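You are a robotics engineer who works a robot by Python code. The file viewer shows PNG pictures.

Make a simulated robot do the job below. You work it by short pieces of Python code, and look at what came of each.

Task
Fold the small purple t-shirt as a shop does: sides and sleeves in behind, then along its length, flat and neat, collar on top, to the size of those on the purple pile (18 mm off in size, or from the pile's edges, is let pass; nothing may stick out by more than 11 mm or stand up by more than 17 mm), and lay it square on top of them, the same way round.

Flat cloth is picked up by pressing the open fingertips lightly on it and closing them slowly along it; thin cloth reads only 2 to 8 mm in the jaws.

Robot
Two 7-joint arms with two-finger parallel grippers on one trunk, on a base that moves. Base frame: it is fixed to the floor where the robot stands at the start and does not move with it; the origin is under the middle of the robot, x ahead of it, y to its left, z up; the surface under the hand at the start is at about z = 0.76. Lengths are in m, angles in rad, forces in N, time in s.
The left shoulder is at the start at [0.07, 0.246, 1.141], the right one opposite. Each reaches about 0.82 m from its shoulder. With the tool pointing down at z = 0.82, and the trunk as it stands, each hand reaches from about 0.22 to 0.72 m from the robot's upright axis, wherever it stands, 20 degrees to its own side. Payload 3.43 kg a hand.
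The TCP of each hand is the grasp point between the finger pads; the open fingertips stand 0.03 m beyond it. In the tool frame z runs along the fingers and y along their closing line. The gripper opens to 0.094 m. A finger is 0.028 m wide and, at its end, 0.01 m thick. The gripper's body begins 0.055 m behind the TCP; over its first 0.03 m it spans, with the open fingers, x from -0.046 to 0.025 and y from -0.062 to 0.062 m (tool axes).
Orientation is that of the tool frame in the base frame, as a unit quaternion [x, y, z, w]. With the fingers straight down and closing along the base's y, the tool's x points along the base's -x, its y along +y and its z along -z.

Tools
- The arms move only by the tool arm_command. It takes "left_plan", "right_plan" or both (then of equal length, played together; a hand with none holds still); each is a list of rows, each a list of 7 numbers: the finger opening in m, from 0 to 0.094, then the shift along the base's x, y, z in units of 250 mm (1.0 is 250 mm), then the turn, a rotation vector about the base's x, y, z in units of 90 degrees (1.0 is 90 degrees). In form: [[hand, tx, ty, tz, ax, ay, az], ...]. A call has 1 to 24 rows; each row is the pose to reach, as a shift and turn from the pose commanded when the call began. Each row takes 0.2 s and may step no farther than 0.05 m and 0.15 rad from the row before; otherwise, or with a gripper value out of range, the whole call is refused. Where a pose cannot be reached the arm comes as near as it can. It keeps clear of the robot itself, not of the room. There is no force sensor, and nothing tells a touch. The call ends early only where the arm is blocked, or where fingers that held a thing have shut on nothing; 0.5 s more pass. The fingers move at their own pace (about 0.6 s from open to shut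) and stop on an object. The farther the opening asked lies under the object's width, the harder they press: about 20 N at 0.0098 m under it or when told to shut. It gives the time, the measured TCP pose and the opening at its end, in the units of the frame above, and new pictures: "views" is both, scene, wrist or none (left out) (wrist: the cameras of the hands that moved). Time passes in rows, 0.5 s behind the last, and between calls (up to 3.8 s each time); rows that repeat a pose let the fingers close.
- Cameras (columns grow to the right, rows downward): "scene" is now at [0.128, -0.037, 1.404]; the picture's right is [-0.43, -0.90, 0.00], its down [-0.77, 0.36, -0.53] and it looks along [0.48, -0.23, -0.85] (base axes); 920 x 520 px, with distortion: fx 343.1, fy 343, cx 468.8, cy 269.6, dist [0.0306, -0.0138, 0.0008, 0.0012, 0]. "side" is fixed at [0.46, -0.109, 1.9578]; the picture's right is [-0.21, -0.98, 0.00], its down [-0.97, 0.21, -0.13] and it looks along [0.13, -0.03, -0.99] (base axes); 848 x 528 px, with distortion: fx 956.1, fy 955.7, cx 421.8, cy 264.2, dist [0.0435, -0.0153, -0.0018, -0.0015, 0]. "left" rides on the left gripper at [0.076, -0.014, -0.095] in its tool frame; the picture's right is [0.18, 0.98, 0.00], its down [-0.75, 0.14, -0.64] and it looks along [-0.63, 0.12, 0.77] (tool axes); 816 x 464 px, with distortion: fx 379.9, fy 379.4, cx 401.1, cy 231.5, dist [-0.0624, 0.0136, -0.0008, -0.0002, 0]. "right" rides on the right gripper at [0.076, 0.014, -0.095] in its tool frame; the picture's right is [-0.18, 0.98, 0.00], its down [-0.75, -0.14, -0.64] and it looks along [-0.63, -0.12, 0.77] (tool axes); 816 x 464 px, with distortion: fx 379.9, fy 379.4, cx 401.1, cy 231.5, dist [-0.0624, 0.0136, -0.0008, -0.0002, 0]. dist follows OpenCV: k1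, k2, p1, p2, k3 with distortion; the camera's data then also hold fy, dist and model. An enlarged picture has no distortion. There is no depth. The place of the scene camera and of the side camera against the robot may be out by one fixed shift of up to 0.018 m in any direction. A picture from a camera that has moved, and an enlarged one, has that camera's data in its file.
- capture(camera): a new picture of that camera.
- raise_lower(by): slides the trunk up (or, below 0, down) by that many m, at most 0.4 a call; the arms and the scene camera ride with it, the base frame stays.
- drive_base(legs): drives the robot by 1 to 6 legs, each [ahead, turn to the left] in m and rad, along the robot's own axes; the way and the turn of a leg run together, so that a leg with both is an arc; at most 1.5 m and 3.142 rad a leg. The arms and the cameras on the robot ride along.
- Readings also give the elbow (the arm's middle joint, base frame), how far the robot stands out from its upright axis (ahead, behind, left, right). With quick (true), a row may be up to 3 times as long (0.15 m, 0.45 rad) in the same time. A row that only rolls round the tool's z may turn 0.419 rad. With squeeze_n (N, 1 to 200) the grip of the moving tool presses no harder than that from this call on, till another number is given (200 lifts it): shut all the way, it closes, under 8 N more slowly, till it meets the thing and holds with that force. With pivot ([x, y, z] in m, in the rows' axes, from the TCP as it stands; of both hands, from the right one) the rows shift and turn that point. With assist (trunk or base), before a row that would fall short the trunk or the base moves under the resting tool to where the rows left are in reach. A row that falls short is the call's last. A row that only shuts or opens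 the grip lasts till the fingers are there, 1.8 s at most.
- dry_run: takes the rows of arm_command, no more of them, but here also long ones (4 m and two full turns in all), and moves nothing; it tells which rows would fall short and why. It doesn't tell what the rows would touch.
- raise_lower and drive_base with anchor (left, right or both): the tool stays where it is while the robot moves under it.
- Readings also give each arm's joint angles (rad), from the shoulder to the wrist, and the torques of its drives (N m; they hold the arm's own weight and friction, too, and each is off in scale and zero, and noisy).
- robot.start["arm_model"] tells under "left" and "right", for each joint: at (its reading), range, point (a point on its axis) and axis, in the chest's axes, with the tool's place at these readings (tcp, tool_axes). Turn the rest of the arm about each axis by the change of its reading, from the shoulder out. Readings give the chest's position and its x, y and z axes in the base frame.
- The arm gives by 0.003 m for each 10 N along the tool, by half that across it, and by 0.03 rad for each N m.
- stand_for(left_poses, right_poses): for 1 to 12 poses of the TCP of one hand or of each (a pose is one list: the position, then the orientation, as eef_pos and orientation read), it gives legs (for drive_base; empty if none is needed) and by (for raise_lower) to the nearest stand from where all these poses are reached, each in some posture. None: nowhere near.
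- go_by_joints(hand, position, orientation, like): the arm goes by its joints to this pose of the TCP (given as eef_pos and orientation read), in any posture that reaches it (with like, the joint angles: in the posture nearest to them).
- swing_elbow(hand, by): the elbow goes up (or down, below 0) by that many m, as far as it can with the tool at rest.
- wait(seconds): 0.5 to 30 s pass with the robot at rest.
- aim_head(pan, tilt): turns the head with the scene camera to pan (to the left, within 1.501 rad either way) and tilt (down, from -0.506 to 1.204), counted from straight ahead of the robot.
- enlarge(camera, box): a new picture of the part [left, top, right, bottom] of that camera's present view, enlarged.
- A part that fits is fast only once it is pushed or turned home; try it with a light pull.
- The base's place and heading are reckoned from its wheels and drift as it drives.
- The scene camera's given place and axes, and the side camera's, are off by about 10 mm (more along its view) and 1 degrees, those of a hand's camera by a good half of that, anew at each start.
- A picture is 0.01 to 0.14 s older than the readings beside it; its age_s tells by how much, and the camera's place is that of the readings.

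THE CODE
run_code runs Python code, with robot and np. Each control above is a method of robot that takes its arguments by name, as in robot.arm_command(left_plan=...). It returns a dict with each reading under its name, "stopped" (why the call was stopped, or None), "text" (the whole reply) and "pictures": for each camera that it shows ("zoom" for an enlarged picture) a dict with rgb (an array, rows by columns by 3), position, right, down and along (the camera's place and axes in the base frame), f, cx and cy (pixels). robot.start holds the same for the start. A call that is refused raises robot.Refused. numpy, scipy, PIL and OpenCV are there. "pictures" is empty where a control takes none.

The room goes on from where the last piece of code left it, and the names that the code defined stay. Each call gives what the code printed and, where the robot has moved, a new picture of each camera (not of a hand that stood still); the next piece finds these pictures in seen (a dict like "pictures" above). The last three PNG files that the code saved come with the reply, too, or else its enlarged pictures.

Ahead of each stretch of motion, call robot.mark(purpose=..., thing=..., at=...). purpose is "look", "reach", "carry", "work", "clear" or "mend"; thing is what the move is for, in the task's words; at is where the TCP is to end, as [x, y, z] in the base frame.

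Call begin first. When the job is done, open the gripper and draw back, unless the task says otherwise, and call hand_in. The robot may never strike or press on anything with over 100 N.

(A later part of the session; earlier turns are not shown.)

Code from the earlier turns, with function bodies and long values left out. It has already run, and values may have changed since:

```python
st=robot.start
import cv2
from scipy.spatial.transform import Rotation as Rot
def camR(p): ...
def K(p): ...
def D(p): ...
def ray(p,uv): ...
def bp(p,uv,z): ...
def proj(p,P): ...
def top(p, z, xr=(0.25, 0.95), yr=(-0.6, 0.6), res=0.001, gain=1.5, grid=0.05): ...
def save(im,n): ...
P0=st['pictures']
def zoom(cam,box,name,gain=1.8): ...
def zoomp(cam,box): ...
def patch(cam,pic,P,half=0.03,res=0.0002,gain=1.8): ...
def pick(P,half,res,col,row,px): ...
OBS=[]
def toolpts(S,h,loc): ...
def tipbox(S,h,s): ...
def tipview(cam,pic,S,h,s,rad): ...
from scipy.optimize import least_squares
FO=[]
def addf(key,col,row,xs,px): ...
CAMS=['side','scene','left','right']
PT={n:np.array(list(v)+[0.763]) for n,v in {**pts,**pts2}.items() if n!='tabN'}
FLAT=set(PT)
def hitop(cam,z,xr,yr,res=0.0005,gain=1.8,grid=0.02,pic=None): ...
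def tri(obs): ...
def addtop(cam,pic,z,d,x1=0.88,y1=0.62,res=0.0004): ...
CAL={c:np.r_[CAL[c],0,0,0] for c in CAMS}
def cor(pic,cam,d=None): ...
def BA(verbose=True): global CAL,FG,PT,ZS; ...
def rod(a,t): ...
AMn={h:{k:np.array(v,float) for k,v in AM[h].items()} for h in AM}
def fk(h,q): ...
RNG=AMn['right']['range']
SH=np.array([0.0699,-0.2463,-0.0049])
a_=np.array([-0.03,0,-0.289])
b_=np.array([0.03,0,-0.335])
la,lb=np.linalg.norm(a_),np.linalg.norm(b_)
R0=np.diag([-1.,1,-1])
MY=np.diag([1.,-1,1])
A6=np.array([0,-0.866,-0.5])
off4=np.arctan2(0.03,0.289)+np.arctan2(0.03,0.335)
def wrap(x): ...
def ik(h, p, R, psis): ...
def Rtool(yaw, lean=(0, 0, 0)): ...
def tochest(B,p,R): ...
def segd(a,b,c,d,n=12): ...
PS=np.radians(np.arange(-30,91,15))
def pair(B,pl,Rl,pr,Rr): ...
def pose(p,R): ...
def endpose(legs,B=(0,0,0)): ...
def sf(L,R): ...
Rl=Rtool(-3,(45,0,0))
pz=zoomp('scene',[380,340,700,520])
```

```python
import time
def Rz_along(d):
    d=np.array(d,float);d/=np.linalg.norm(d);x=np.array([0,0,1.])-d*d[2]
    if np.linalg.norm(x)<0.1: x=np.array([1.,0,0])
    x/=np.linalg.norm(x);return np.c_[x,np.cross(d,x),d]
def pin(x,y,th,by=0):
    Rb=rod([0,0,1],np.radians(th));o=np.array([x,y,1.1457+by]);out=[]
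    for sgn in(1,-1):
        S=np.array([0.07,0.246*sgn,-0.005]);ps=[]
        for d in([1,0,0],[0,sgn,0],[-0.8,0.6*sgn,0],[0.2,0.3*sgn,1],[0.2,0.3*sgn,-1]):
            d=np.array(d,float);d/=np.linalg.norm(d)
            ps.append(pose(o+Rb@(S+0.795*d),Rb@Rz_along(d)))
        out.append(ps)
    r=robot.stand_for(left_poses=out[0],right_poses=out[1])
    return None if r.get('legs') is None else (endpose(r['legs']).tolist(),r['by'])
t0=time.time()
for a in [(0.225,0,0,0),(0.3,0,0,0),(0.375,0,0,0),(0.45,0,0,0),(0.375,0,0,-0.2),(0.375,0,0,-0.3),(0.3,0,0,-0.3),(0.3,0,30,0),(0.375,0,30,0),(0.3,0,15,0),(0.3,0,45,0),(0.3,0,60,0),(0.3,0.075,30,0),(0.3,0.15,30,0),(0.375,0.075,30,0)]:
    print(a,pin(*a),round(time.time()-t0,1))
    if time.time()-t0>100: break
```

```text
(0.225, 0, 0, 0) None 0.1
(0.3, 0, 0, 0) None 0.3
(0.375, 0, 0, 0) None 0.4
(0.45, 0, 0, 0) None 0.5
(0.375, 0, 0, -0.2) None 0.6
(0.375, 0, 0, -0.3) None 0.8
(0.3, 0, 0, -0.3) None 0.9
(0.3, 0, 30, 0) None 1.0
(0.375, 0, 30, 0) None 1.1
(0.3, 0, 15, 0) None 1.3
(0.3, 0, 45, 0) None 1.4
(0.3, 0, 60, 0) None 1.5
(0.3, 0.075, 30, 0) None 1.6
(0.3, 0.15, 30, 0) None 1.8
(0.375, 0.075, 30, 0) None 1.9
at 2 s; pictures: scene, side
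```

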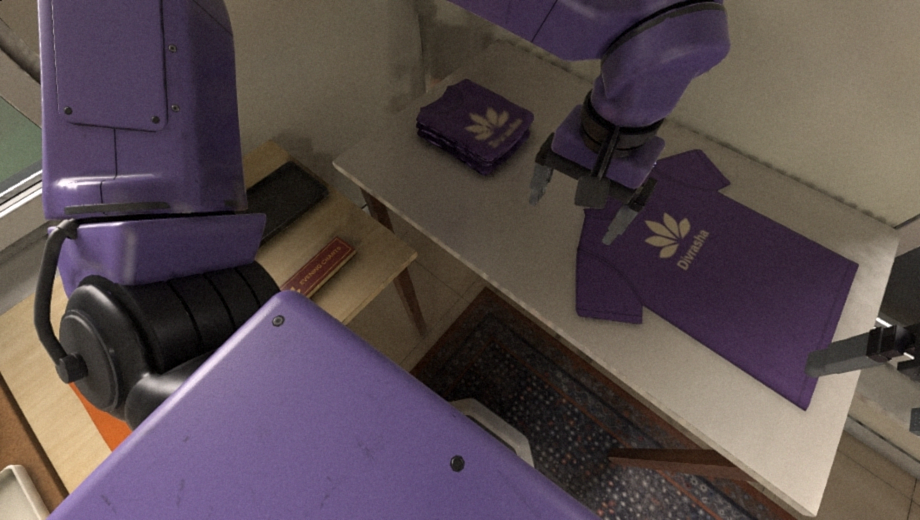

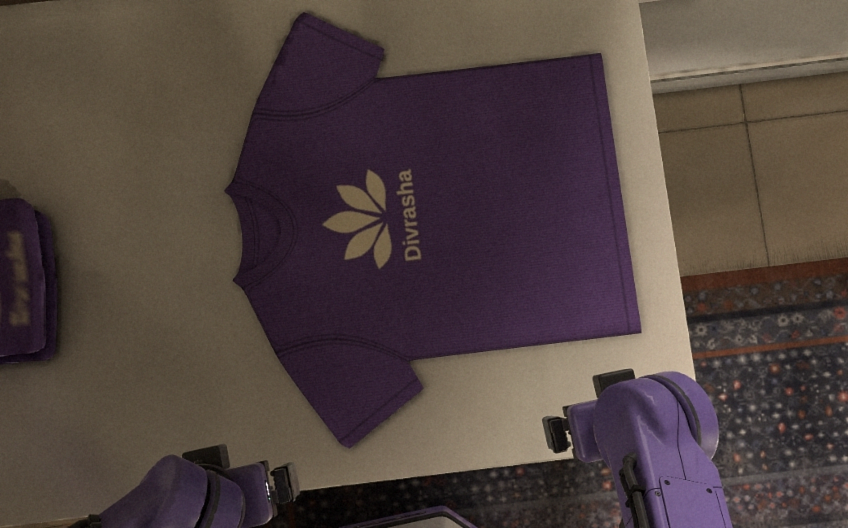

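```python
def pin(x,y,th,by=0,ext=0.78,dirs=([0.7,0,0.7],[0,0.7,0.7],[0.5,0.5,0.1])):
    Rb=rod([0,0,1],np.radians(th));o=np.array([x,y,1.1457+by]);out=[]
    for sgn in(1,-1):
        S=np.array([0.07,0.246*sgn,-0.005]);ps=[]
        for d in dirs:
            d=np.array(d,float)*[1,sgn,1];d/=np.linalg.norm(d)
            ps.append(pose(o+Rb@(S+ext*d),Rb@Rz_along(d)))
        out.append(ps)
    r=robot.stand_for(left_poses=out[0],right_poses=out[1])
    return None if r.get('legs') is None else (endpose(r['legs']).tolist(),r['by'])
dirs=([0.8,0,0.1],[0,1,0],[0.5,0.5,0.0],[0.3,0.5,-0.4])
for ext in(0.76,0.79,0.805):
  print(ext)
  for a in [(0.225,0,0,0),(0.3,0,0,0),(0.375,0,0,0),(0.45,0,0,0),(0.375,0,0,-0.2),(0.375,0,0,-0.3),(0.3,0,30,0),(0.375,0,30,0),(0.3,0,15,0),(0.3,0,45,0),(0.3,0,60,0),(0.3,0.075,30,0),(0.3,0.15,30,0),(0.375,0.075,30,0)]:
    print(a,pin(*a,ext=ext,dirs=dirs))
```

```text
0.76
(0.225, 0, 0, 0) ([0.375, 0.0, 0.0], 0.0)
(0.3, 0, 0, 0) ([0.375, 0.0, 0.0], 0.0)
(0.375, 0, 0, 0) ([0.375, 0.0, 0.0], -0.1)
(0.45, 0, 0, 0) None
(0.375, 0, 0, -0.2) None
(0.375, 0, 0, -0.3) None
(0.3, 0, 30, 0) ([0.375, 0.075, 15.011], 0.0)
(0.375, 0, 30, 0) None
(0.3, 0, 15, 0) ([0.375, 0.0, 15.011], 0.0)
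(0.3, 0, 45, 0) None
(0.3, 0, 60, 0) None
(0.3, 0.075, 30, 0) ([0.3, 0.075, 29.966], -0.1)
(0.3, 0.15, 30, 0) None
(0.375, 0.075, 30, 0) None
0.79
(0.225, 0, 0, 0) None
(0.3, 0, 0, 0) None
(0.375, 0, 0, 0) None
(0.45, 0, 0, 0) None
(0.375, 0, 0, -0.2) None
(0.375, 0, 0, -0.3) None
(0.3, 0, 30, 0) None
(0.375, 0, 30, 0) None
(0.3, 0, 15, 0) None
(0.3, 0, 45, 0) None
(0.3, 0, 60, 0) None
(0.3, 0.075, 30, 0) None
(0.3, 0.15, 30, 0) None
(0.375, 0.075, 30, 0) None
0.805
(0.225, 0, 0, 0) None
(0.3, 0, 0, 0) None
(0.375, 0, 0, 0) None
(0.45, 0, 0, 0) None
(0.375, 0, 0, -0.2) None
(0.375, 0, 0, -0.3) None
(0.3, 0, 30, 0) None
(0.375, 0, 30, 0) None
(0.3, 0, 15, 0) None
(0.3, 0, 45, 0) None
(0.3, 0, 60, 0) None
(0.3, 0.075, 30, 0) None
(0.3, 0.15, 30, 0) None
(0.375, 0.075, 30, 0) None
at 2 s; pictures: scene, side
```

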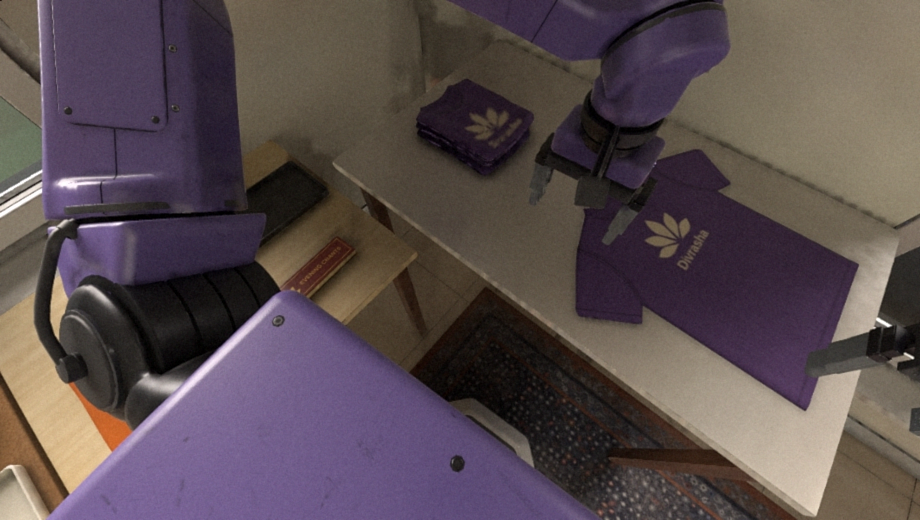

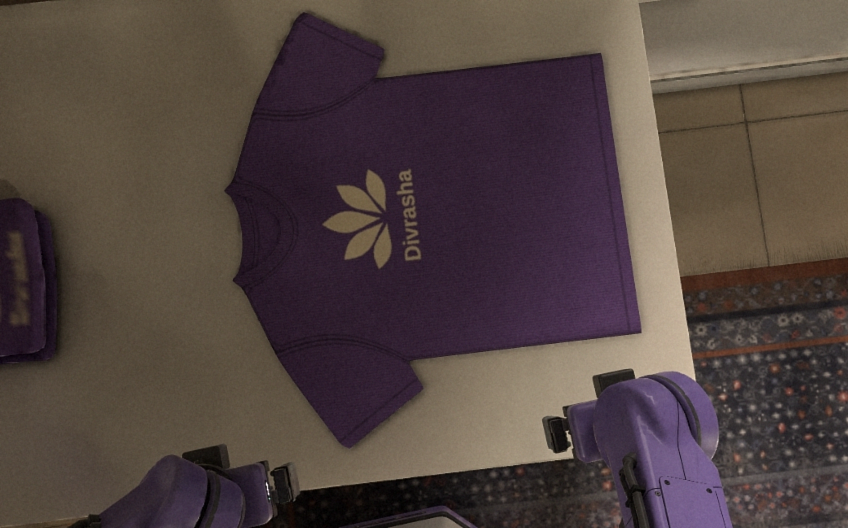

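```python
PS=np.radians(np.arange(-15,106,20))
def score(B,pl,Rl,pr,Rr):
    dl,dr,nl,nr,cl=pair(B,pl,Rl,pr,Rr)
    if nl==0 or nr==0: return -1,(dl,dr,nl,nr,cl)
    return min(0.627-max(dl,dr),cl-0.11,min(dl,dr)-0.24,0.012*min(nl,nr)),(float(dl),float(dr),nl,nr,float(cl))
def two(far,B,pn,pf,R):
    return score(B,pn,R,pf,R) if far=='right' else score(B,pf,R,pn,R)
t0=time.time()
for far in('right','left'):
  for xy in[(0.25,0.05),(0.25,0.1),(0.31,0.0),(0.31,0.07),(0.35,0.05)]:
    out=[]
    for sh in[(0,0),(-0.08,0)]:
        s3=np.r_[sh,0]
        best=max([(two(far,(*xy,th,cz),s3+[0.61,-0.15,0.79],s3+[0.77,-0.165,0.79],Rtool(-5)),th,cz) for th in(-40,-25,-10,0,10) for cz in(1.14,)],key=lambda t:t[0][0])
        out.append((round(best[0][0],3),best[0][1],best[1]))
    Rl=Rtool(-3,(45,0,0));bb=[]
    for th in(10,20,30,40):
        a=two(far,(*xy,th,1.14),[0.64,0.55,1.1],[0.795,0.54,1.1],Rl);b=two(far,(*xy,th,1.14),[0.625,0.31,0.845],[0.78,0.30,0.845],Rl)
        bb.append((round(min(a[0],b[0]),3),th,a[1],b[1]))
    print(far,xy,'pick',out,'\n    place',max(bb))
print(time.time()-t0)
```

```text
right (0.25, 0.05) pick [(0.024, (0.554, 0.477, 2, 7, 0.137), 0), (np.float64(0.035), (0.488, 0.444, 3, 6, 0.145), -10)] 
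    place (np.float64(0.019), 40, (0.522, 0.608, 5, 7, 0.149), (0.516, 0.439, 2, 7, 0.155))
right (0.25, 0.1) pick [(np.float64(0.013), (0.563, 0.518, 2, 7, 0.123), -10), (0.024, (0.532, 0.442, 2, 7, 0.142), -10)] 
    place (np.float64(0.015), 30, (0.468, 0.612, 4, 6, 0.145), (0.496, 0.451, 3, 7, 0.155))
right (0.31, 0.0) pick [(0.036, (0.484, 0.428, 3, 6, 0.151), 0), (0.036, (0.425, 0.397, 3, 6, 0.151), -10)] 
    place (np.float64(0.005), 40, (0.482, 0.622, 7, 5, 0.15), (0.451, 0.432, 3, 5, 0.155))
right (0.31, 0.07) pick [(np.float64(0.03), (0.512, 0.461, 3, 6, 0.14), -10), (np.float64(0.027), (0.445, 0.449, 4, 6, 0.137), -25)] 
    place (0.036, 40, (0.46, 0.561, 5, 6, 0.155), (0.466, 0.385, 3, 6, 0.155))
right (0.35, 0.05) pick [(0.036, (0.481, 0.425, 3, 6, 0.148), -10), (0.024, (0.463, 0.352, 2, 6, 0.148), -10)] 
    place (0.036, 40, (0.428, 0.56, 6, 6, 0.155), (0.424, 0.373, 3, 5, 0.155))
left (0.25, 0.05) pick [(0.048, (0.498, 0.491, 7, 4, 0.159), -40), (np.float64(0.051), (0.453, 0.416, 6, 5, 0.161), -40)] 
    place (-1, 40, (np.float64(0.669), np.float64(0.549), 0, 6, -1), (np.float64(0.664), np.float64(0.351), 0, 3, -1))
left (0.25, 0.1) pick [(np.float64(0.047), (0.535, 0.49, 6, 5, 0.157), -40), (np.float64(0.051), (0.493, 0.415, 6, 5, 0.161), -40)] 
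    place (np.float64(-0.057), 20, (0.574, 0.584, 7, 4, 0.053), (0.601, 0.394, 3, 5, 0.092))
left (0.31, 0.0) pick [(np.float64(0.05), (0.488, 0.388, 6, 5, 0.16), -25), (np.float64(0.051), (0.445, 0.32, 5, 5, 0.161), -25)] 
    place (-1, 40, (0.622, 0.58, 5, 5, 0.035), (np.float64(0.599), np.float64(0.37), 0, 2, -1))
left (0.31, 0.07) pick [(np.float64(0.051), (0.479, 0.434, 6, 5, 0.161), -40), (np.float64(0.051), (0.442, 0.36, 6, 5, 0.161), -40)] 
    place (np.float64(-0.059), 30, (0.563, 0.553, 6, 5, 0.051), (0.576, 0.35, 3, 2, 0.101))
left (0.35, 0.05) pick [(np.float64(0.051), (0.443, 0.398, 6, 5, 0.161), -40), (np.float64(0.051), (0.411, 0.326, 6, 5, 0.161), -40)] 
    place (np.float64(-0.052), 30, (0.528, 0.563, 5, 4, 0.058), (0.533, 0.354, 4, 3, 0.116))
0.6915385723114014
at 2 s; pictures: none, as the robot has not moved
```

```python
ax=(PT['colN']+PT['colF'])/2-(PT['hemN']+PT['hemF'])/2;ax[2]=0
U=ax/np.linalg.norm(ax);V=np.array([U[1],-U[0],0]);O=(PT['colN']+PT['colF'])/2;O[2]=0
print('angle',np.degrees(np.arctan2(U[0],U[1])))
for n in FLAT: print(n,round((PT[n]-O)@U,4),round((PT[n]-O)@V,4))
robot.mark(purpose='reach',thing='the small purple t-shirt',at=[0.676,0.083,1.046])
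r=robot.drive_base(legs=[[0.26,0.0]]);print(r['text'])
r=robot.aim_head(pan=-0.25,tilt=1.05);print(r['text'])
S2=r
```

```text
angle 5.183446139043995
tipF -0.1258 0.2828
petal -0.1196 0.0003
hemN -0.5012 -0.1825
hemF -0.5021 0.1825
colF 0.0001 0.0579
slvN -0.2238 -0.2189
slvF -0.2235 0.2207
pitF -0.2081 0.1854
tipN -0.1252 -0.2813
colN -0.0001 -0.0579
pitN -0.2085 -0.1841
time_s: 3.4
left_eef_pos: [0.6828, 0.0827, 1.045]
left_orientation: [-0.001, 1.0, 0.0, -0.002]
left_width: 0.094
left_joint angles: [2.367, 0.525, 1.014, 1.981, 1.74, 1.497, -2.416]
left_joint torques: [12.65, 1.17, 6.63, -3.92, 0.02, -0.02, 0.23]
left_elbow: [0.528, 0.369, 1.318]
right_eef_pos: [0.674, -0.2788, 1.0178]
right_orientation: [-0.001, 1.0, 0.0, -0.003]
right_width: 0.094
right_joint angles: [2.948, -0.089, -0.136, 2.175, 0.403, -0.927, 0.016]
right_joint torques: [9.38, -0.01, -0.87, -5.5, 0.03, -0.15, -0.02]
right_elbow: [0.418, -0.225, 1.418]
trunk travel left (down, up): [-0.721, 0.119]
robot x, y, heading: [0.2617, 0.0003, 0.001]
stands out: [0.48, 0.27, 0.44, 0.34]
chest position: [0.2669, -0.0006, 1.1457]
chest axes: [[1.0, 0.0015, -0.0038], [-0.0015, 1.0, 0.0], [0.0038, 0.0, 1.0]]
head pan, tilt: [0.6, 1.101]
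time_s: 5.0
left_eef_pos: [0.6792, 0.0827, 1.0464]
left_orientation: [-0.001, 1.0, 0.0, 0.001]
left_width: 0.094
left_joint angles: [2.368, 0.525, 1.014, 1.981, 1.74, 1.496, -2.414]
left_joint torques: [12.53, 1.62, 6.53, -4.34, -0.04, -0.04, 0.23]
left_elbow: [0.527, 0.37, 1.318]
right_eef_pos: [0.6704, -0.2788, 1.0193]
right_orientation: [-0.001, 1.0, 0.0, -0.001]
right_width: 0.094
right_joint angles: [2.948, -0.089, -0.136, 2.176, 0.403, -0.925, 0.016]
right_joint torques: [9.3, 0.07, -0.82, -5.71, 0.02, -0.11, -0.02]
right_elbow: [0.417, -0.225, 1.419]
trunk travel left (down, up): [-0.721, 0.119]
robot x, y, heading: [0.2614, 0.0003, 0.001]
stands out: [0.48, 0.27, 0.44, 0.34]
chest position: [0.2631, -0.0006, 1.1457]
chest axes: [[1.0, 0.0015, -0.0003], [-0.0015, 1.0, 0.0], [0.0003, 0.0, 1.0]]
head pan, tilt: [-0.25, 1.051]
at 5 s; pictures: scene, right, left, side
```

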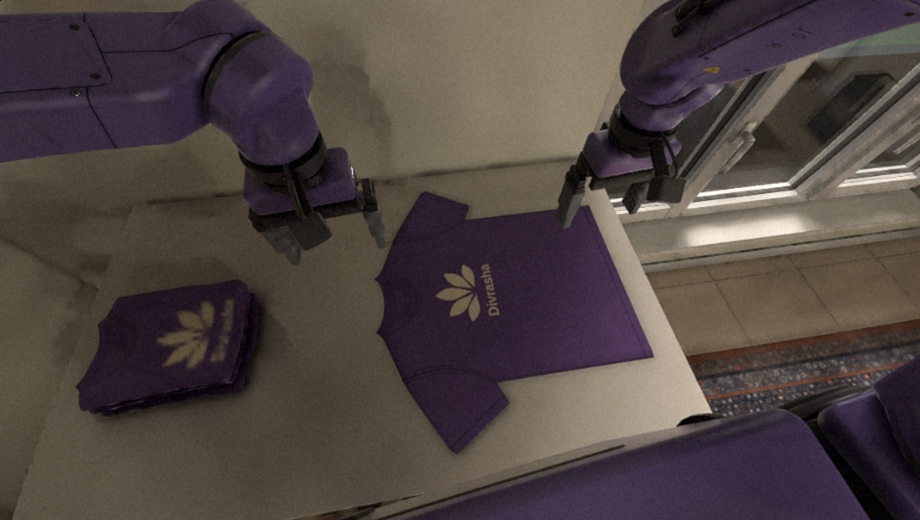

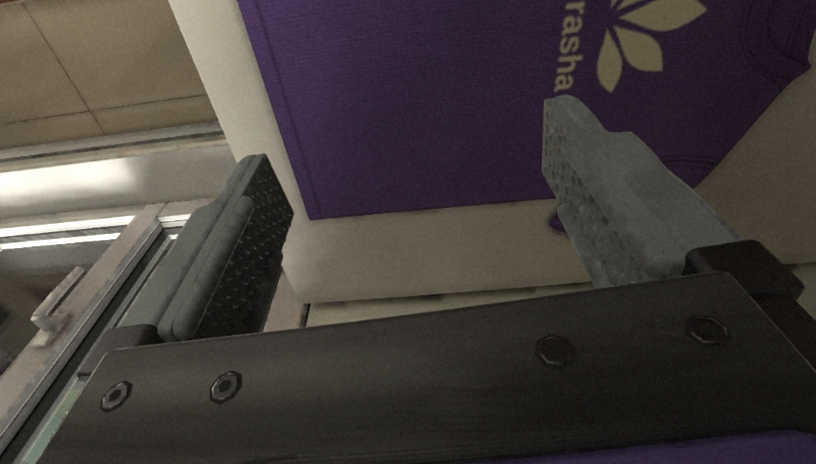

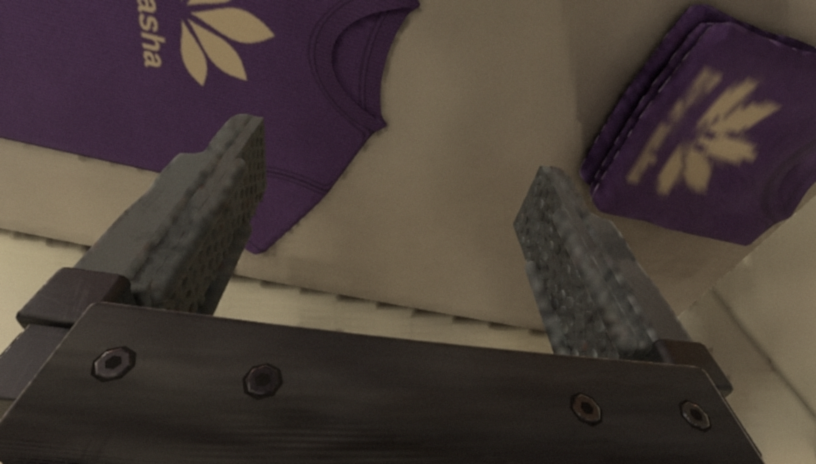

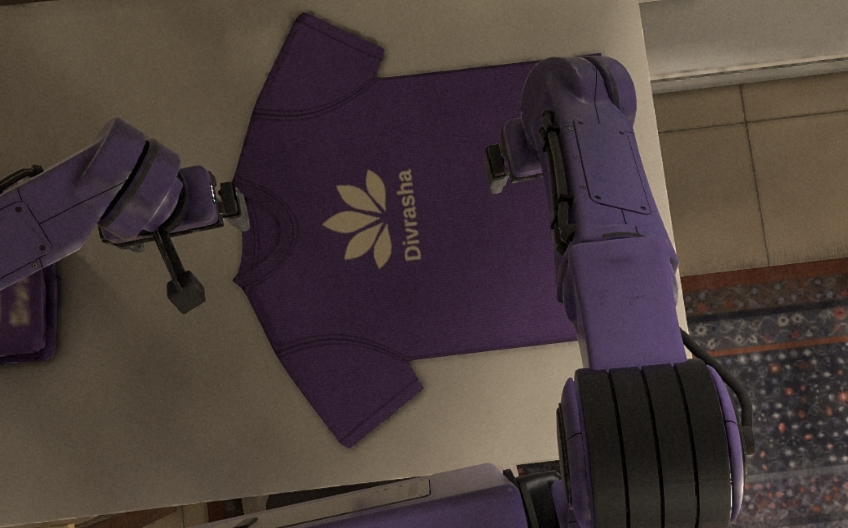

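```python
def purple(im):
    f=cv2.GaussianBlur(im.astype(np.float32),(0,0),1.0)+8
    return np.clip((f[...,2]-f[...,1])/(f[...,2]+f[...,1]),-0.08,0.12)
ODO={0:np.zeros(3),1:np.zeros(3)};EP=1
def odoT(o): return rod([0,0,1],o[2]),np.array([o[0],o[1],0])   # world = R@odo + t
def corw(pic,cam,ep=None,d=None,o=None):
    q=cor(pic,cam,d)
    if cam=='side': return q
    R,t=odoT(ODO[EP if ep is None else ep] if o is None else o)
    q['position']=R@q['position']+t
    for k in('right','down','along'): q[k]=R@q[k]
    return q
def ortho(q,P,half,res):
    n=int(round(2*half/res));return top(q,P[2],(P[0]-half,P[0]+half),(P[1]-half,P[1]+half),res,1.0,0)[:n,:n]
def zaround(cam,pic,P,half):
    c=proj(corw(pic,cam),[P+[sx*half,sy*half,0] for sx in(-1,1) for sy in (-1,1)]);H,W=pic['rgb'].shape[:2]
    l,t=c.min(0)-3;r,b=c.max(0)+3;l=max(l,0);t=max(t,0);r=min(r,W);b=min(b,H)
    if r-l<12 or b-t<12: return None
    return zoomp(cam,[l,t,r,b])
def match(cam,pic,names,ref,show=True,th=0.9):
    out={};tiles=[]
    for n in names:
        P=PT[n];c=proj(corw(pic,cam),P)[0];H,W=pic['rgb'].shape[:2]
        if not(10<c[0]<W-10 and 10<c[1]<H-10): continue
        z=zaround(cam,pic,P,0.024)
        if z is None: continue
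        A=ortho(corw(z,cam),P,0.024,0.0003);T=ref[n]
        m=cv2.matchTemplate(purple(A),purple(T),cv2.TM_CCOEFF_NORMED);_,v,_,loc=cv2.minMaxLoc(m)
        d=(np.array(loc)-(A.shape[0]-T.shape[0])/2)*0.0003
        Q=P+[-d[1],-d[0],0]
        print(cam,n,round(v,3),((Q-P)[:2]*1000).round(1))
        if v>th: out[n]=proj(corw(pic,cam),Q)[0]
        A=np.clip(A*1.8,0,255).astype(np.uint8);cv2.circle(A,(loc[0]+T.shape[1]//2,loc[1]+T.shape[0]//2),3,(255,0,0) if v>th else (0,0,0),1);tiles.append(A)
    return out,tiles
REF={n:ortho(cor(P0['side'],'side'),PT[n],0.012,0.0003) for n in FLAT}
OBS=[(o[0],o[1],o[2],o[3],0) for o in OBS]
NEW=[];TT=[]
for cam in('scene','left','right'):
    o,t=match(cam,seen[cam],sorted(FLAT),REF);TT+=t
    NEW+=[(cam,seen[cam],n,uv,1) for n,uv in o.items()]
while len(TT)%8: TT.append(TT[0]*0)
save(np.vstack([np.hstack(TT[i:i+8]) for i in range(0,len(TT),8)]),'cal.png')
```

```text
scene colF 0.984 [ 1.2 -0.6]
scene colN 0.986 [ 1.5 -0.6]
scene hemF 0.986 [ 2.4 -2.1]
scene hemN 0.985 [ 1.5 -2.1]
scene petal 0.989 [ 1.8 -2.1]
scene pitF 0.987 [ 2.1 -1.2]
scene pitN 0.98 [ 1.8 -1.5]
scene slvF 0.982 [ 3.  -1.5]
scene slvN 0.982 [ 1.8 -1.5]
scene tipF 0.986 [ 2.4 -1.5]
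scene tipN 0.985 [ 1.8 -1.5]
left colF 0.983 [ 1.8 -0.3]
left petal 0.989 [ 2.1 -1.8]
left pitF 0.237 [  1.8 -12. ]
left slvF 0.575 [11.4  9. ]
left tipF 0.982 [ 3.  -1.2]
right hemF 0.985 [ 2.7 -1.5]
right pitF 0.62 [3.3 0.6]
right slvF 0.983 [ 2.7 -0.6]
right tipF 0.276 [ 0.3 12. ]
at 5 s; pictures: cal.png
```

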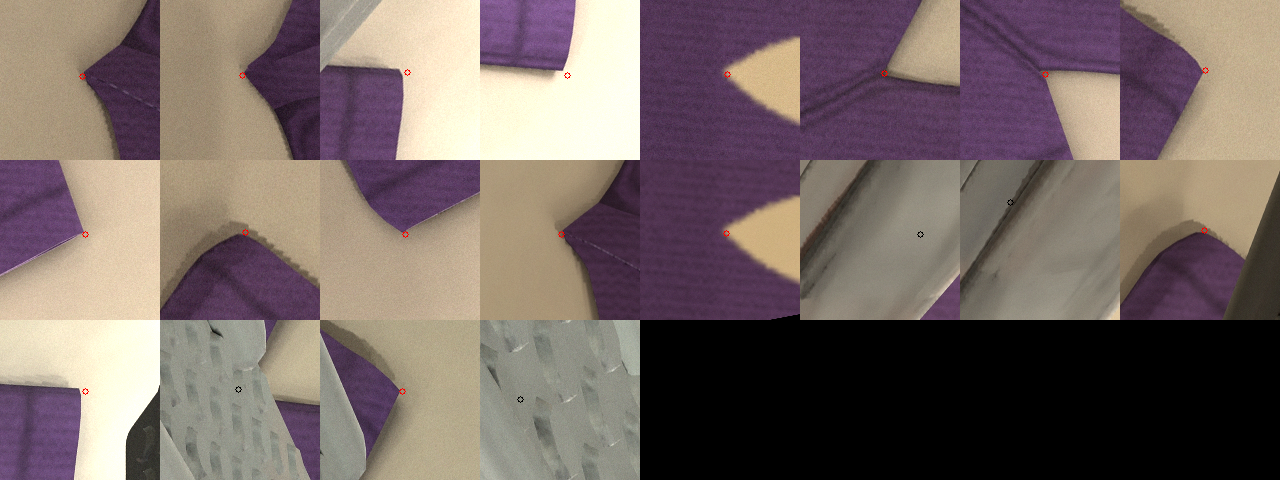

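```python
OBS+=NEW
def BA(verbose=True):
    global CAL,PT,ZS,FG,ODO
    pn=list(PT);N=36;eps=[e for e in ODO if e>0];M=N+4+3*len(eps)
    x0=np.r_[np.concatenate([CAL[c] for c in CAMS]),[0.763,0.048,0.03,0.0135],np.concatenate([ODO[e] for e in eps]),np.concatenate([PT[n] for n in pn])]
    def un(x):
        od={0:np.zeros(3)};od.update({e:x[N+4+3*i:N+7+3*i] for i,e in enumerate(eps)})
        return {c:x[9*i:9*i+9] for i,c in enumerate(CAMS)},x[N],x[N+1:N+4],od,{n:x[M+3*i:M+3+3*i] for i,n in enumerate(pn)}
    def f(x):
        cal,zs,fg,od,P=un(x);r=[];cache={}
        for cam,pic,n,uv,e in OBS:
            if id(pic) not in cache: cache[id(pic)]=corw(pic,cam,d=cal[cam],o=od[e])
            q=cache[id(pic)];dist=np.linalg.norm(P[n]-q['position'])
            r+=list((proj(q,P[n])[0]-uv)/pic['f']*dist/0.0007)
        for cam,pic,S,h,s,xs,uv in FO:
            q=cor(pic,cam,cal[cam]);Q=toolpts(S,h,[xs*fg[2],s*(fg[0]-0.047+S[h+'_width']/2),fg[1]]);dist=np.linalg.norm(Q-q['position'])
            r+=list((proj(q,Q)[0]-uv)/pic['f']*dist/(0.0005 if cam==h else 0.001))
        for c in CAMS:
            if c in('side','scene'): r+=list(cal[c][:3]/0.012)+list(cal[c][3:6]/np.array([0.007,0.007,0.012]))+list(cal[c][6:]/0.007)
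            else: r+=list(cal[c][:3]/0.007)+list(cal[c][3:6]/np.array([0.003,0.003,0.006]))+list(cal[c][6:]/0.0005)
        r+=[(zs-0.764)/0.006,(fg[0]-0.047)/0.002,(fg[1]-0.03)/0.001,(fg[2]-0.014)/0.001]
        for e in eps: r+=list(od[e]/0.02)
        for n in pn:
            if n in FLAT: r.append((P[n][2]-zs)/0.001)
        return np.array(r)
    s=least_squares(f,x0,x_scale=0.01,loss='soft_l1',f_scale=2,max_nfev=30)
    CAL,ZS,FG,ODO,PT=un(s.x)
    cov=np.linalg.pinv(s.jac.T@s.jac)
    if verbose:
        print('cost',round(s.cost,1),len(s.fun),'zs',round(ZS,4),np.sqrt(cov[N,N]).round(4),'fg',FG.round(4),'odo',{e:v.round(4) for e,v in ODO.items()})
        for c in CAMS: print(c,np.degrees(CAL[c][:3]).round(2),(CAL[c][3:]*1000).round(1))
        for i,n in enumerate(pn): print(n,PT[n].round(4),end='; ')
    return s
s=BA()
def frame():
    global U,V,O
    ax=(PT['colN']+PT['colF'])/2-(PT['hemN']+PT['hemF'])/2;ax[2]=0
    U=ax/np.linalg.norm(ax);V=np.array([U[1],-U[0],0]);O=(PT['colN']+PT['colF'])/2;O[2]=0
frame()
def SP(u,v,z): return O+u*U+v*V+[0,0,z]
im=hitop('scene',ZS,(0.38,1.0),(-0.46,0.14),res=0.0007,gain=1.8,grid=0)
# shirt-frame view helper
def sview(q,z,ur,vr,res=0.0006,gain=1.8,grid=0.02,fr=None):
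    O_,U_,V_=fr or (O,U,V)
    R=np.array([V_,U_,[0,0,1.]]);p=dict(q);p['position']=R@(q['position']-O_)
    for k in('right','down','along'): p[k]=R@q[k]
    return top(p,z,vr,ur,res,gain,grid)
def shot(cam,z,ur,vr,res=0.0006,gain=1.8,grid=0.02,fr=None):
    O_,U_,V_=fr or (O,U,V)
    pic=robot.capture(camera=cam)['pictures'][cam]
    c=proj(corw(pic,cam),[O_+u*U_+v*V_+[0,0,z] for u in np.linspace(*ur,5) for v in np.linspace(*vr,5)]);c=c[c[:,0]>-9000]
    H,W=pic['rgb'].shape[:2];l,t=c.min(0)-2;r,b=c.max(0)+2
    return sview(corw(zoomp(cam,[max(l,0),max(t,0),min(r,W),min(b,H)]),cam),z,ur,vr,res,gain,grid,fr)
save(shot('scene',ZS,(-0.26,0.04),(-0.3,0.02),0.0004),'s1.png')
```

```text
cost 27.4 214 zs 0.763 0.0022 fg [0.0479 0.0297 0.0137] odo {0: array([0., 0., 0.]), 1: array([-0.002 ,  0.0017, -0.0007])}
side [-0.59  0.24  0.06] [ 0.6 -1.5  0.6  1.3 -0.9 -0. ]
scene [-0.09 -0.6   0.41] [-6.8  9.   5.2 12.7  0.2 -4.9]
left [-0.57 -0.08  0.03] [-0.9 -0.4  8.4  0.  -0.  -0. ]
right [ 0.39  0.29 -0.75] [-1.8  2.5  9.9  0.1 -0.1  0. ]
hemN [ 0.4855 -0.3907  0.7632]; hemF [ 0.8491 -0.425   0.7631]; pitN [ 0.5106 -0.0993  0.7624]; slvN [ 0.4746 -0.1113  0.7639]; colN [0.6552 0.0968 0.7627]; petal [ 0.7023 -0.0277  0.7634]; tipN [ 0.4214 -0.0076  0.763 ]; colF [0.7703 0.0869 0.763 ]; pitF [ 0.8786 -0.1324  0.7618]; slvF [ 0.9124 -0.1508  0.7637]; tipF [ 0.9833 -0.0594  0.763 ]; pD [0.6442 0.3281 0.8216]; pa [0.7564 0.3221 0.8207]; pcN [0.6595 0.5531 0.8135]; pcF [0.7671 0.5508 0.8093];
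at 5 s; pictures: s1.png
```

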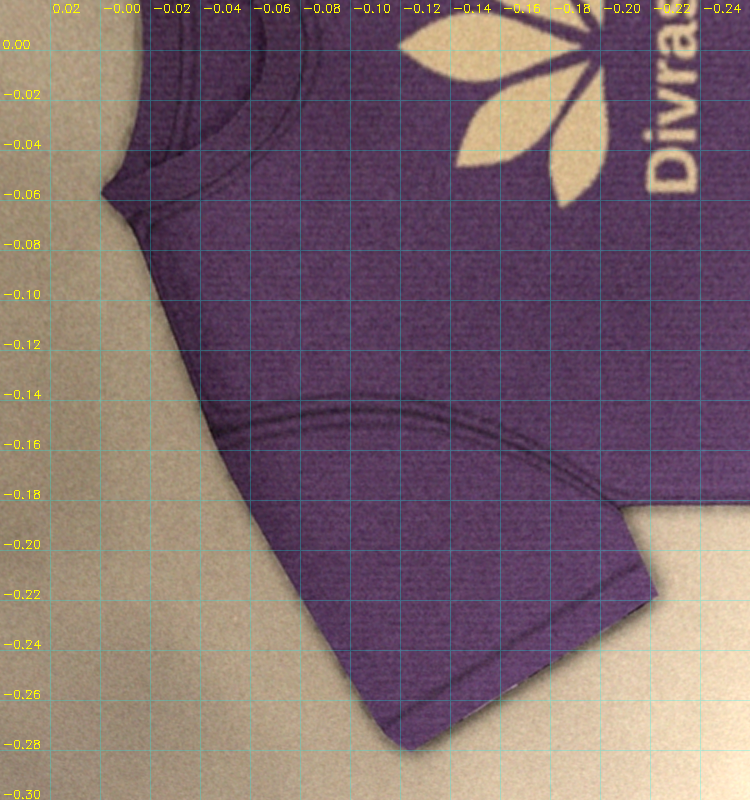

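```python
LAST=S2;CMD={};WID={'left':0.094,'right':0.094}
def meas(h,S=None):
    S=S or LAST;R,t=odoT(ODO[EP])
    return R@np.array(S[h+'_eef_pos'])+t,R@Rot.from_quat(S[h+'_orientation']).as_matrix()
def toodo(p,Rm):
    R,t=odoT(ODO[EP]);return R.T@(p-t),R.T@Rm
def fromodo(p,Rm):
    R,t=odoT(ODO[EP]);return R@p+t,R@Rm
def sync(hs=('left','right')):
    for h in hs: CMD[h]=(np.array(LAST[h+'_eef_pos']),Rot.from_quat(LAST[h+'_orientation']).as_matrix())
def cur(h): return fromodo(*CMD[h])
sync()
def rows(h,tr,start=None):
    p0,R0_=start or CMD[h];out=[]
    for w,p,R in tr:
        p,R=toodo(np.array(p,float),R)
        out.append([float(w)]+[float(v) for v in (p-p0)/0.25]+[float(v) for v in Rot.from_matrix(R@R0_.T).as_rotvec()/(np.pi/2)])
    return out
def report(r):
    print('t',r.get('time_s'),'stopped',r['stopped'])
    for h in('left','right'):
        p,R=meas(h,r);pc,Rc=cur(h)
        print(h,p.round(4),'err mm',((p-pc)*1000).round(1),'deg',np.degrees(Rot.from_matrix(R@Rc.T).as_rotvec()).round(1),'w',r[h+'_width'],'q',r[h+'_joint angles'],'tq',r[h+'_joint torques'],'elb',r[h+'_elbow'])
    print('chest',r['chest position'])
def go(L=None,R=None,dry=False,**kw):
    global LAST
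    a={}
    if L: a['left_plan']=rows('left',L)
    if R: a['right_plan']=rows('right',R)
    if dry:
        r=robot.dry_run(**a);print('dry:',r['text']);return r
    r=robot.arm_command(**a,**kw);LAST=r
    for h,tr in(('left',L),('right',R)):
        if tr: CMD[h]=toodo(np.array(tr[-1][1],float),tr[-1][2]);WID[h]=tr[-1][0]
    report(r)
    if r['stopped']: print(r['text'])
    return r
def slerp(Ra,Rb,t): return Rot.from_rotvec(Rot.from_matrix(Rb@Ra.T).as_rotvec()*t).as_matrix()@Ra
def line(a,b,n,ease=False):
    out=[]
    for i in range(1,n+1):
        t=i/n
        if ease: t=0.5*t+0.5*(3*t*t-2*t**3)
        out.append((a[0]+(b[0]-a[0])*t,np.array(a[1])+(np.array(b[1])-a[1])*t,slerp(a[2],b[2],t)))
    return out
def now(h): return (WID[h],*cur(h))
def chestB(S=None):
    S=S or LAST;R,t=odoT(ODO[EP]);c=R@np.array(S['chest position'])+t
    return (c[0],c[1],np.degrees(S['robot x, y, heading'][2]+ODO[EP][2]),c[2])
ANG=-np.degrees(np.arctan2(U[0],U[1]))
def Rside(h,lean):  # lean>0: top of the tool towards +V
    return Rtool(ANG+(-90 if h=='left' else 90),U*lean)
B=chestB();print(B,Rside('left',30)[:,2])
UH={'left':-0.052,'right':-0.483}
for h in('left','right'):
    for v,z,ln in[(-0.1,0.79,0),(0.07,0.97,0),(-0.06,0.79,-30),(0.1,0.79,0),(-0.07,0.97,0),(0.06,0.79,20),(0.06,0.79,30)]:
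        R=Rside(h,ln);p=SP(UH[h],v,z-0.03)-0.03*R[:,2]
        sol=[s_ for s_ in ik(h,*tochest(B,p,R),np.radians(np.arange(-30,100,15))) if s_['sg']<0 and s_['mg']>0.1]
        print(h,v,z,ln,[int(round(np.degrees(s_['psi']))) for s_ in sol],sol[len(sol)//2]['q'].round(2) if sol else None,round(sol[0]['d'],3) if sol else None)
```

```text
(np.float64(0.2610917188118188), np.float64(0.0009307030960823292), np.float64(0.018799751429113196), np.float64(1.1457)) [-0.49794487  0.04528693 -0.8660254 ]
left -0.1 0.79 0 [15, 30, 45, 60, 75, 90] [ 1.81  0.31  0.86  2.05 -1.37 -1.06  0.31] 0.377
left 0.07 0.97 0 [0, 15, 30, 45, 60, 75, 90] [ 2.16  0.18  0.88  1.52 -0.52 -1.34 -0.32] 0.496
left -0.06 0.79 -30 [30, 45, 60, 75, 90] [ 1.77  0.23  0.78  2.19 -2.07 -1.31  1.02] 0.341
left 0.1 0.79 0 [15, 30, 45, 60, 75, 90] [ 1.63  0.13  0.97  1.21 -0.94 -1.23 -0.34] 0.548
left -0.07 0.97 0 [0, 15, 30, 45, 60, 75, 90] [ 2.36  0.34  0.92  2.09 -0.67 -1.18 -0.02] 0.368
left 0.06 0.79 20 [15, 30, 45, 60, 75, 90] [ 1.54  0.03  0.97  0.94 -0.5  -1.61 -0.43] 0.583
left 0.06 0.79 30 [30, 45, 60, 75, 90] [ 1.4  -0.15  0.96  0.49 -0.23 -1.98 -0.46] 0.62
right -0.1 0.79 0 [0, 15, 30, 45, 75, 90] [ 2.74  1.08 -0.38  2.28 -1.54 -0.77 -0.48] 0.318
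right 0.07 0.97 0 [-30, -15, 0, 15, 30, 45, 60, 75, 75, 90] [ 2.7   0.83  0.11  1.81 -0.6  -1.25 -0.85] 0.435
right -0.06 0.79 -30 [60, 75, 90] [ 1.43  1.89  0.93  2.4  -2.48 -0.84 -0.24] 0.285
right 0.1 0.79 0 [-30, -15, 0, 15, 30, 45, 60, 75, 90] [ 2.09  0.68  0.19  1.54 -0.65 -0.79 -1.07] 0.491
right -0.07 0.97 0 [-15, 75, 90] [ 0.67  1.92  2.43  2.34 -0.88 -1.65 -0.45] 0.302
right 0.06 0.79 20 [-30, -15, 0, 15, 30, 45, 60, 75, 90] [ 1.95  0.64  0.29  1.34 -0.34 -1.27 -1.05] 0.527
right 0.06 0.79 30 [-30, -15, 0, 15, 30, 45, 60, 75, 90] [ 1.78  0.58  0.38  1.09 -0.17 -1.59 -1.01] 0.565
at 5 s; pictures: none, as the robot has not moved
```

```python
VF=0.100
pL=SP(UH['left'],-VF,0.92);RL=Rside('left',0)
sol=[s_ for s_ in ik('left',*tochest(chestB(),pL,RL),[np.radians(40)]) if s_['sg']<0];print(sol[0]['q'])
po,Ro=toodo(pL,RL)
robot.mark(purpose='reach',thing="the t-shirt's near shoulder, on the fold line",at=[float(v) for v in toodo(SP(UH['left'],-VF,0.79),RL)[0]])
r=robot.go_by_joints(hand='left',position=[float(v) for v in po],orientation=[float(v) for v in Rot.from_matrix(Ro).as_quat()],like=[float(v) for v in sol[0]['q']])
LAST=r;CMD['left']=(po,Ro);report(r)
```

```text
[ 2.3539732   0.25242779  0.82515905  2.18707476 -0.81121418 -0.95765065
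  0.02573402]
t 9.4 stopped None
left [0.6085 0.049  0.9196] err mm [ 0.1 -0.1 -0.4] deg [ 0.1  0.1 -0.1] w 0.094 q [2.33, 0.246, 0.826, 2.18, -0.836, -0.956, 0.04] tq [11.24, 3.18, 4.75, -3.01, -0.14, 0.0, 0.25] elb [0.554, 0.296, 1.324]
right [ 0.6681 -0.2776  1.0193] err mm [-0.1 -0.1  0. ] deg [0. 0. 0.] w 0.094 q [2.948, -0.089, -0.136, 2.176, 0.403, -0.922, 0.014] tq [9.23, -0.04, -0.89, -5.74, 0.01, -0.09, -0.04] elb [0.418, -0.225, 1.419]
chest [0.2629, -0.0007, 1.1463]
at 9 s; pictures: scene, left, side
```

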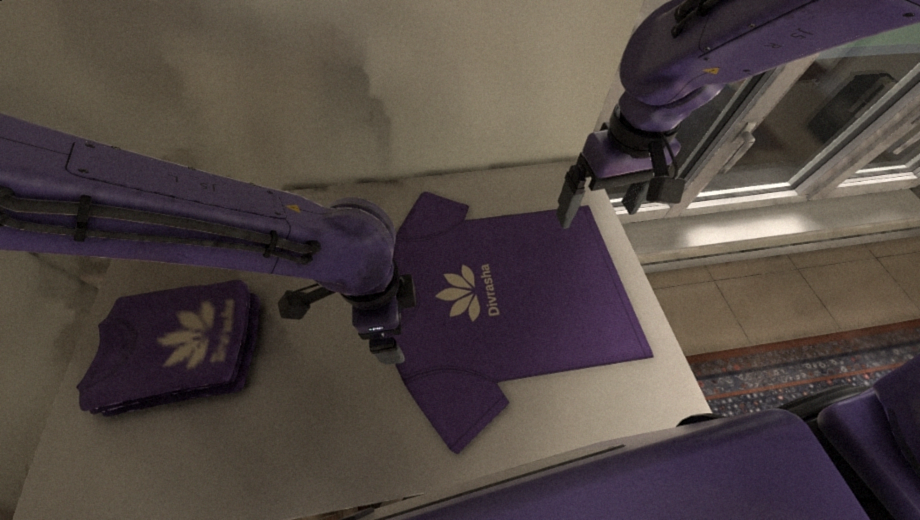

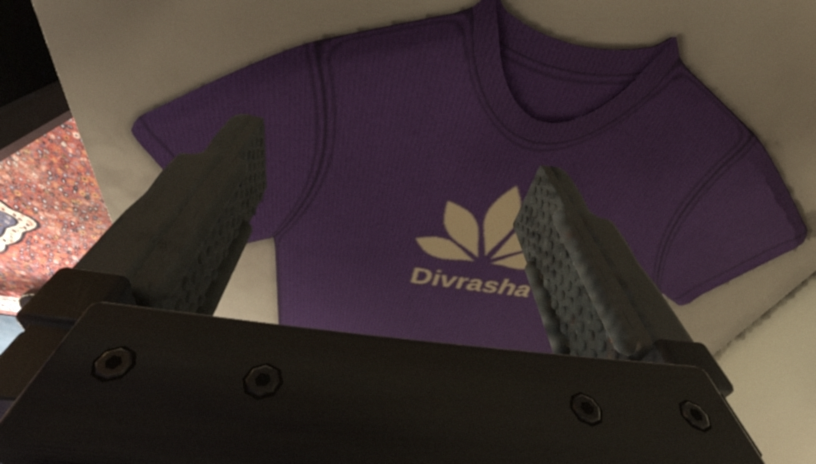

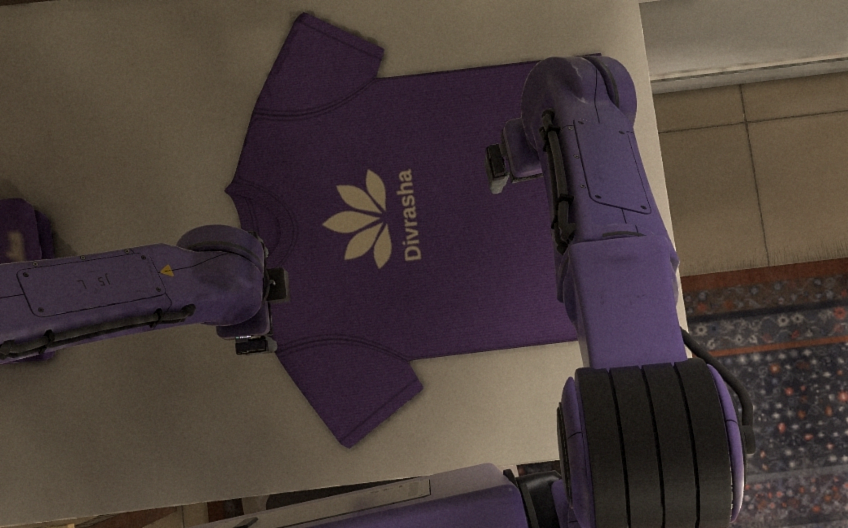

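```python
o,t=match('left',seen['left'],sorted(FLAT),REF)
OBS+=[('left',seen['left'],n,uv,1) for n,uv in o.items()]
s=BA();frame();ANG=-np.degrees(np.arctan2(U[0],U[1]))
W0=0.056
tl=(W0,SP(UH['left'],-VF,0.818),Rside('left',0));tr_=(W0,SP(UH['right'],-VF,0.818),Rside('right',0))
L=line(now('left'),tl,14,True);Rr=line(now('right'),tr_,14,True)
print([round(float(np.linalg.norm(Rot.from_matrix(b[2]@a[2].T).as_rotvec())),3) for a,b in zip(Rr[:-1],Rr[1:])])
go(L,Rr,dry=True)
# whole first fold, as a test
def fold_test(h,sg):
    out=[]
    for v,z,ln in[(sg*VF,0.79,0),(sg*0.075,0.79,0),(-sg*0.08,0.97,0),(0,0.88,sg*10),(sg*0.085,0.797,sg*20)]:
        R=Rside(h,ln);out.append((W0,SP(UH[h],v,z-0.03)-0.03*R[:,2],R))
    return out
go([tl]+fold_test('left',-1)+fold_test('left',1),[tr_]+fold_test('right',-1)+fold_test('right',1),dry=True);
```

```text
left colF 0.984 [0.  3.6]
left hemF 0.095 [-12.  -11.4]
left hemN 0.456 [-8.4  6. ]
left petal 0.955 [0.  2.4]
left pitF 0.5 [12.  -3.9]
left pitN 0.978 [1.5 3.9]
left slvF 0.975 [4.2 1.5]
left slvN 0.586 [12.   6.9]
left tipF 0.98 [2.1 0.3]
left tipN 0.977 [0.  1.2]
cost 41.7 226 zs 0.7616 0.0015 fg [0.0475 0.0296 0.0136] odo {0: array([0., 0., 0.]), 1: array([-0.0016,  0.0016, -0.0008])}
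side [-0.56  0.19  0.03] [ 0.2 -2.3  0.4  2.2 -0.6  0.1]
scene [-0.1  -0.63  0.39] [-7.   9.5  6.  13.1  0.4 -4.6]
left [-0.55 -0.02  0.02] [-0.2 -0.2 10.3 -0.3 -0.5 -0. ]
right [ 0.45  0.35 -0.75] [-1.7  2.2 11.1  0.1 -0.1 -0. ]
hemN [ 0.4863 -0.3913  0.7618]; hemF [ 0.8504 -0.4259  0.7619]; pitN [ 0.5119 -0.0994  0.7604]; slvN [ 0.4756 -0.1115  0.7624]; colN [0.6566 0.0968 0.7612]; petal [ 0.7036 -0.0279  0.7619]; tipN [ 0.4223 -0.0076  0.762 ]; colF [0.7719 0.0871 0.761 ]; pitF [ 0.8801 -0.1329  0.7605]; slvF [ 0.9144 -0.1513  0.7624]; tipF [ 0.9843 -0.06    0.7622]; pD [0.6457 0.3284 0.8201]; pa [0.7581 0.3224 0.8191]; pcN [0.6624 0.555  0.8107]; pcF [0.77   0.5523 0.8069]; [0.083, 0.099, 0.112, 0.122, 0.128, 0.131, 0.131, 0.128, 0.122, 0.112, 0.099, 0.083, 0.064]
dry: every row is in reach
dry: every row is in reach
at 9 s; pictures: scene, side, 206_zoom.png, 207_zoom.png, 208_zoom.png
```

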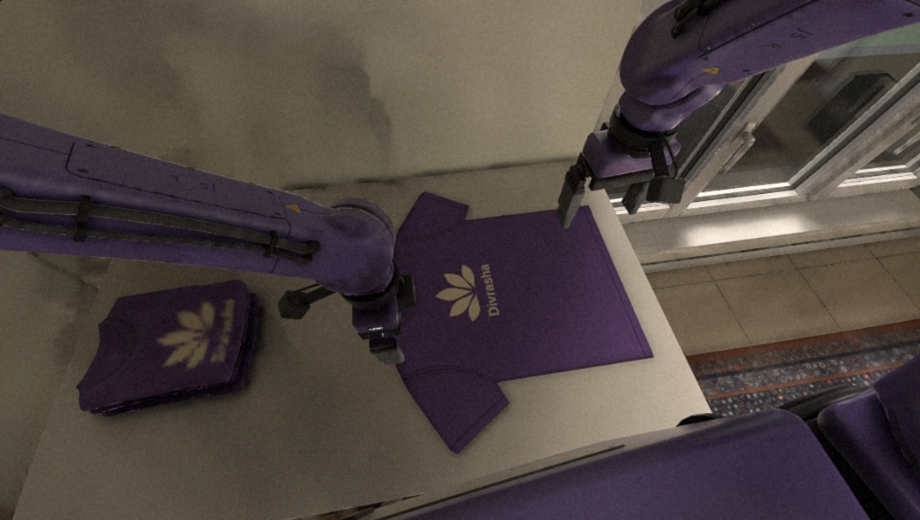

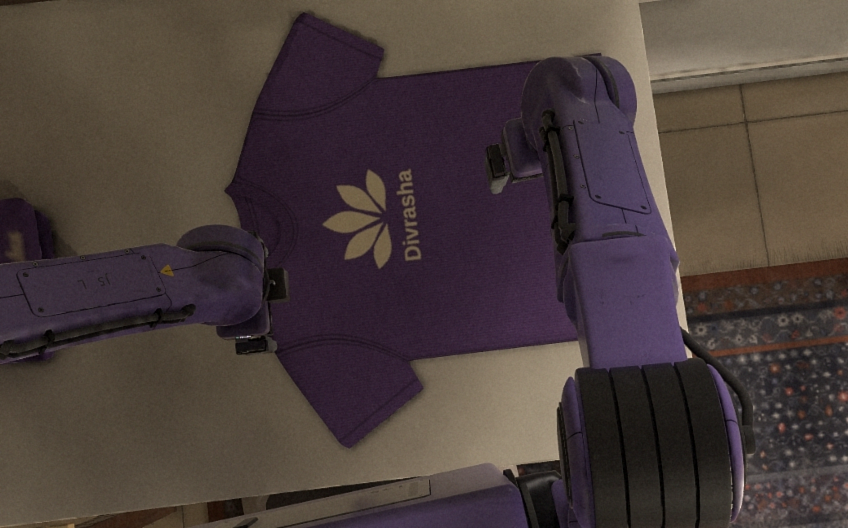

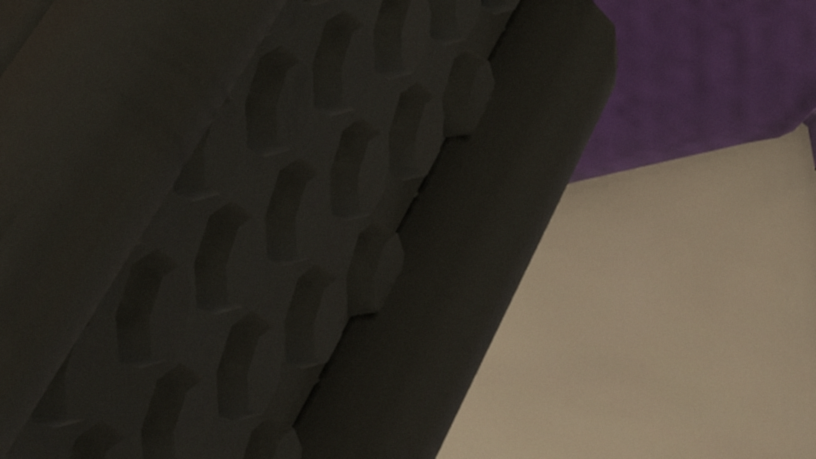

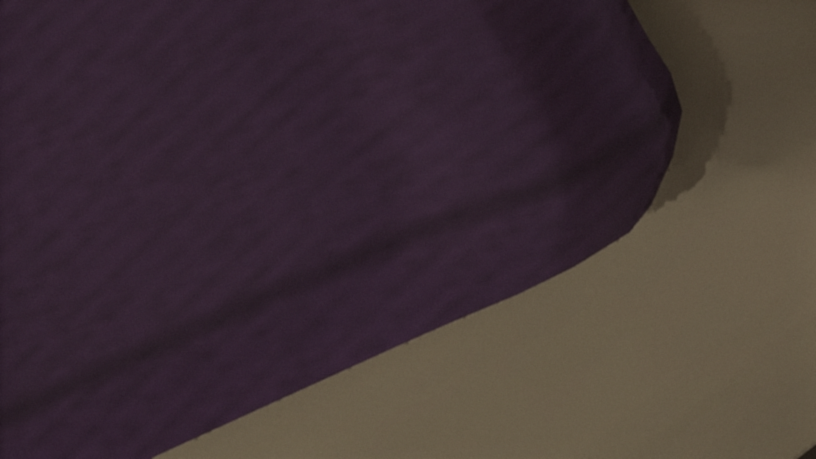

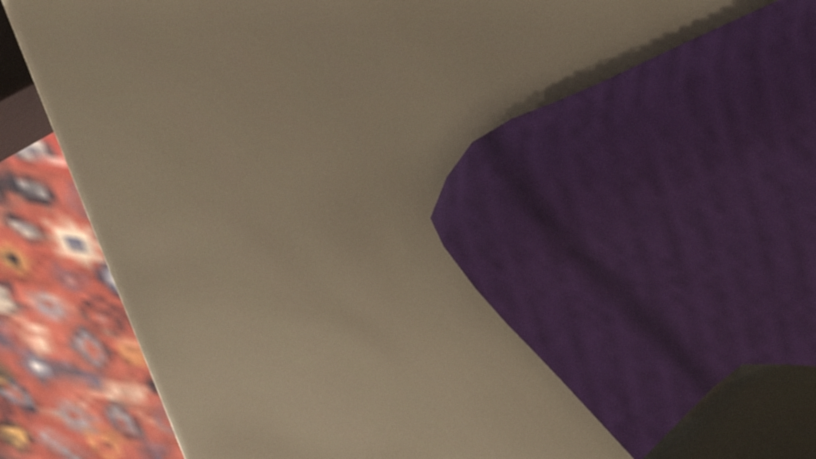

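```python
def mark(purpose,thing,p): robot.mark(purpose=purpose,thing=thing,at=[round(float(v),4) for v in toodo(np.array(p,float),np.eye(3))[0]])
mark('reach',"the t-shirt's near fold line, at hem and shoulder",SP(UH['right'],-VF,0.79))
r=go(L,Rr)
```

```text
t 13.5 stopped None
left [0.6102 0.0493 0.8179] err mm [ 0.3 -0.  -0.1] deg [ 0.2  0.2 -0.1] w 0.0571 q [2.124, 0.066, 0.672, 2.079, -1.129, -0.716, 0.131] tq [12.68, 3.62, 4.32, -1.64, -0.04, -0.09, 0.21] elb [0.592, 0.247, 1.273]
right [ 0.5712 -0.3798  0.817 ] err mm [ 0.6  0.1 -1. ] deg [ 0.2 -0.   0. ] w 0.0565 q [2.498, 0.414, -0.382, 2.314, -0.674, -0.126, -1.295] tq [8.94, -5.12, 0.72, -1.62, 0.09, -0.02, 0.03] elb [0.512, -0.373, 1.332]
chest [0.2629, -0.0008, 1.145]
at 13 s; pictures: scene, right, left, side
```

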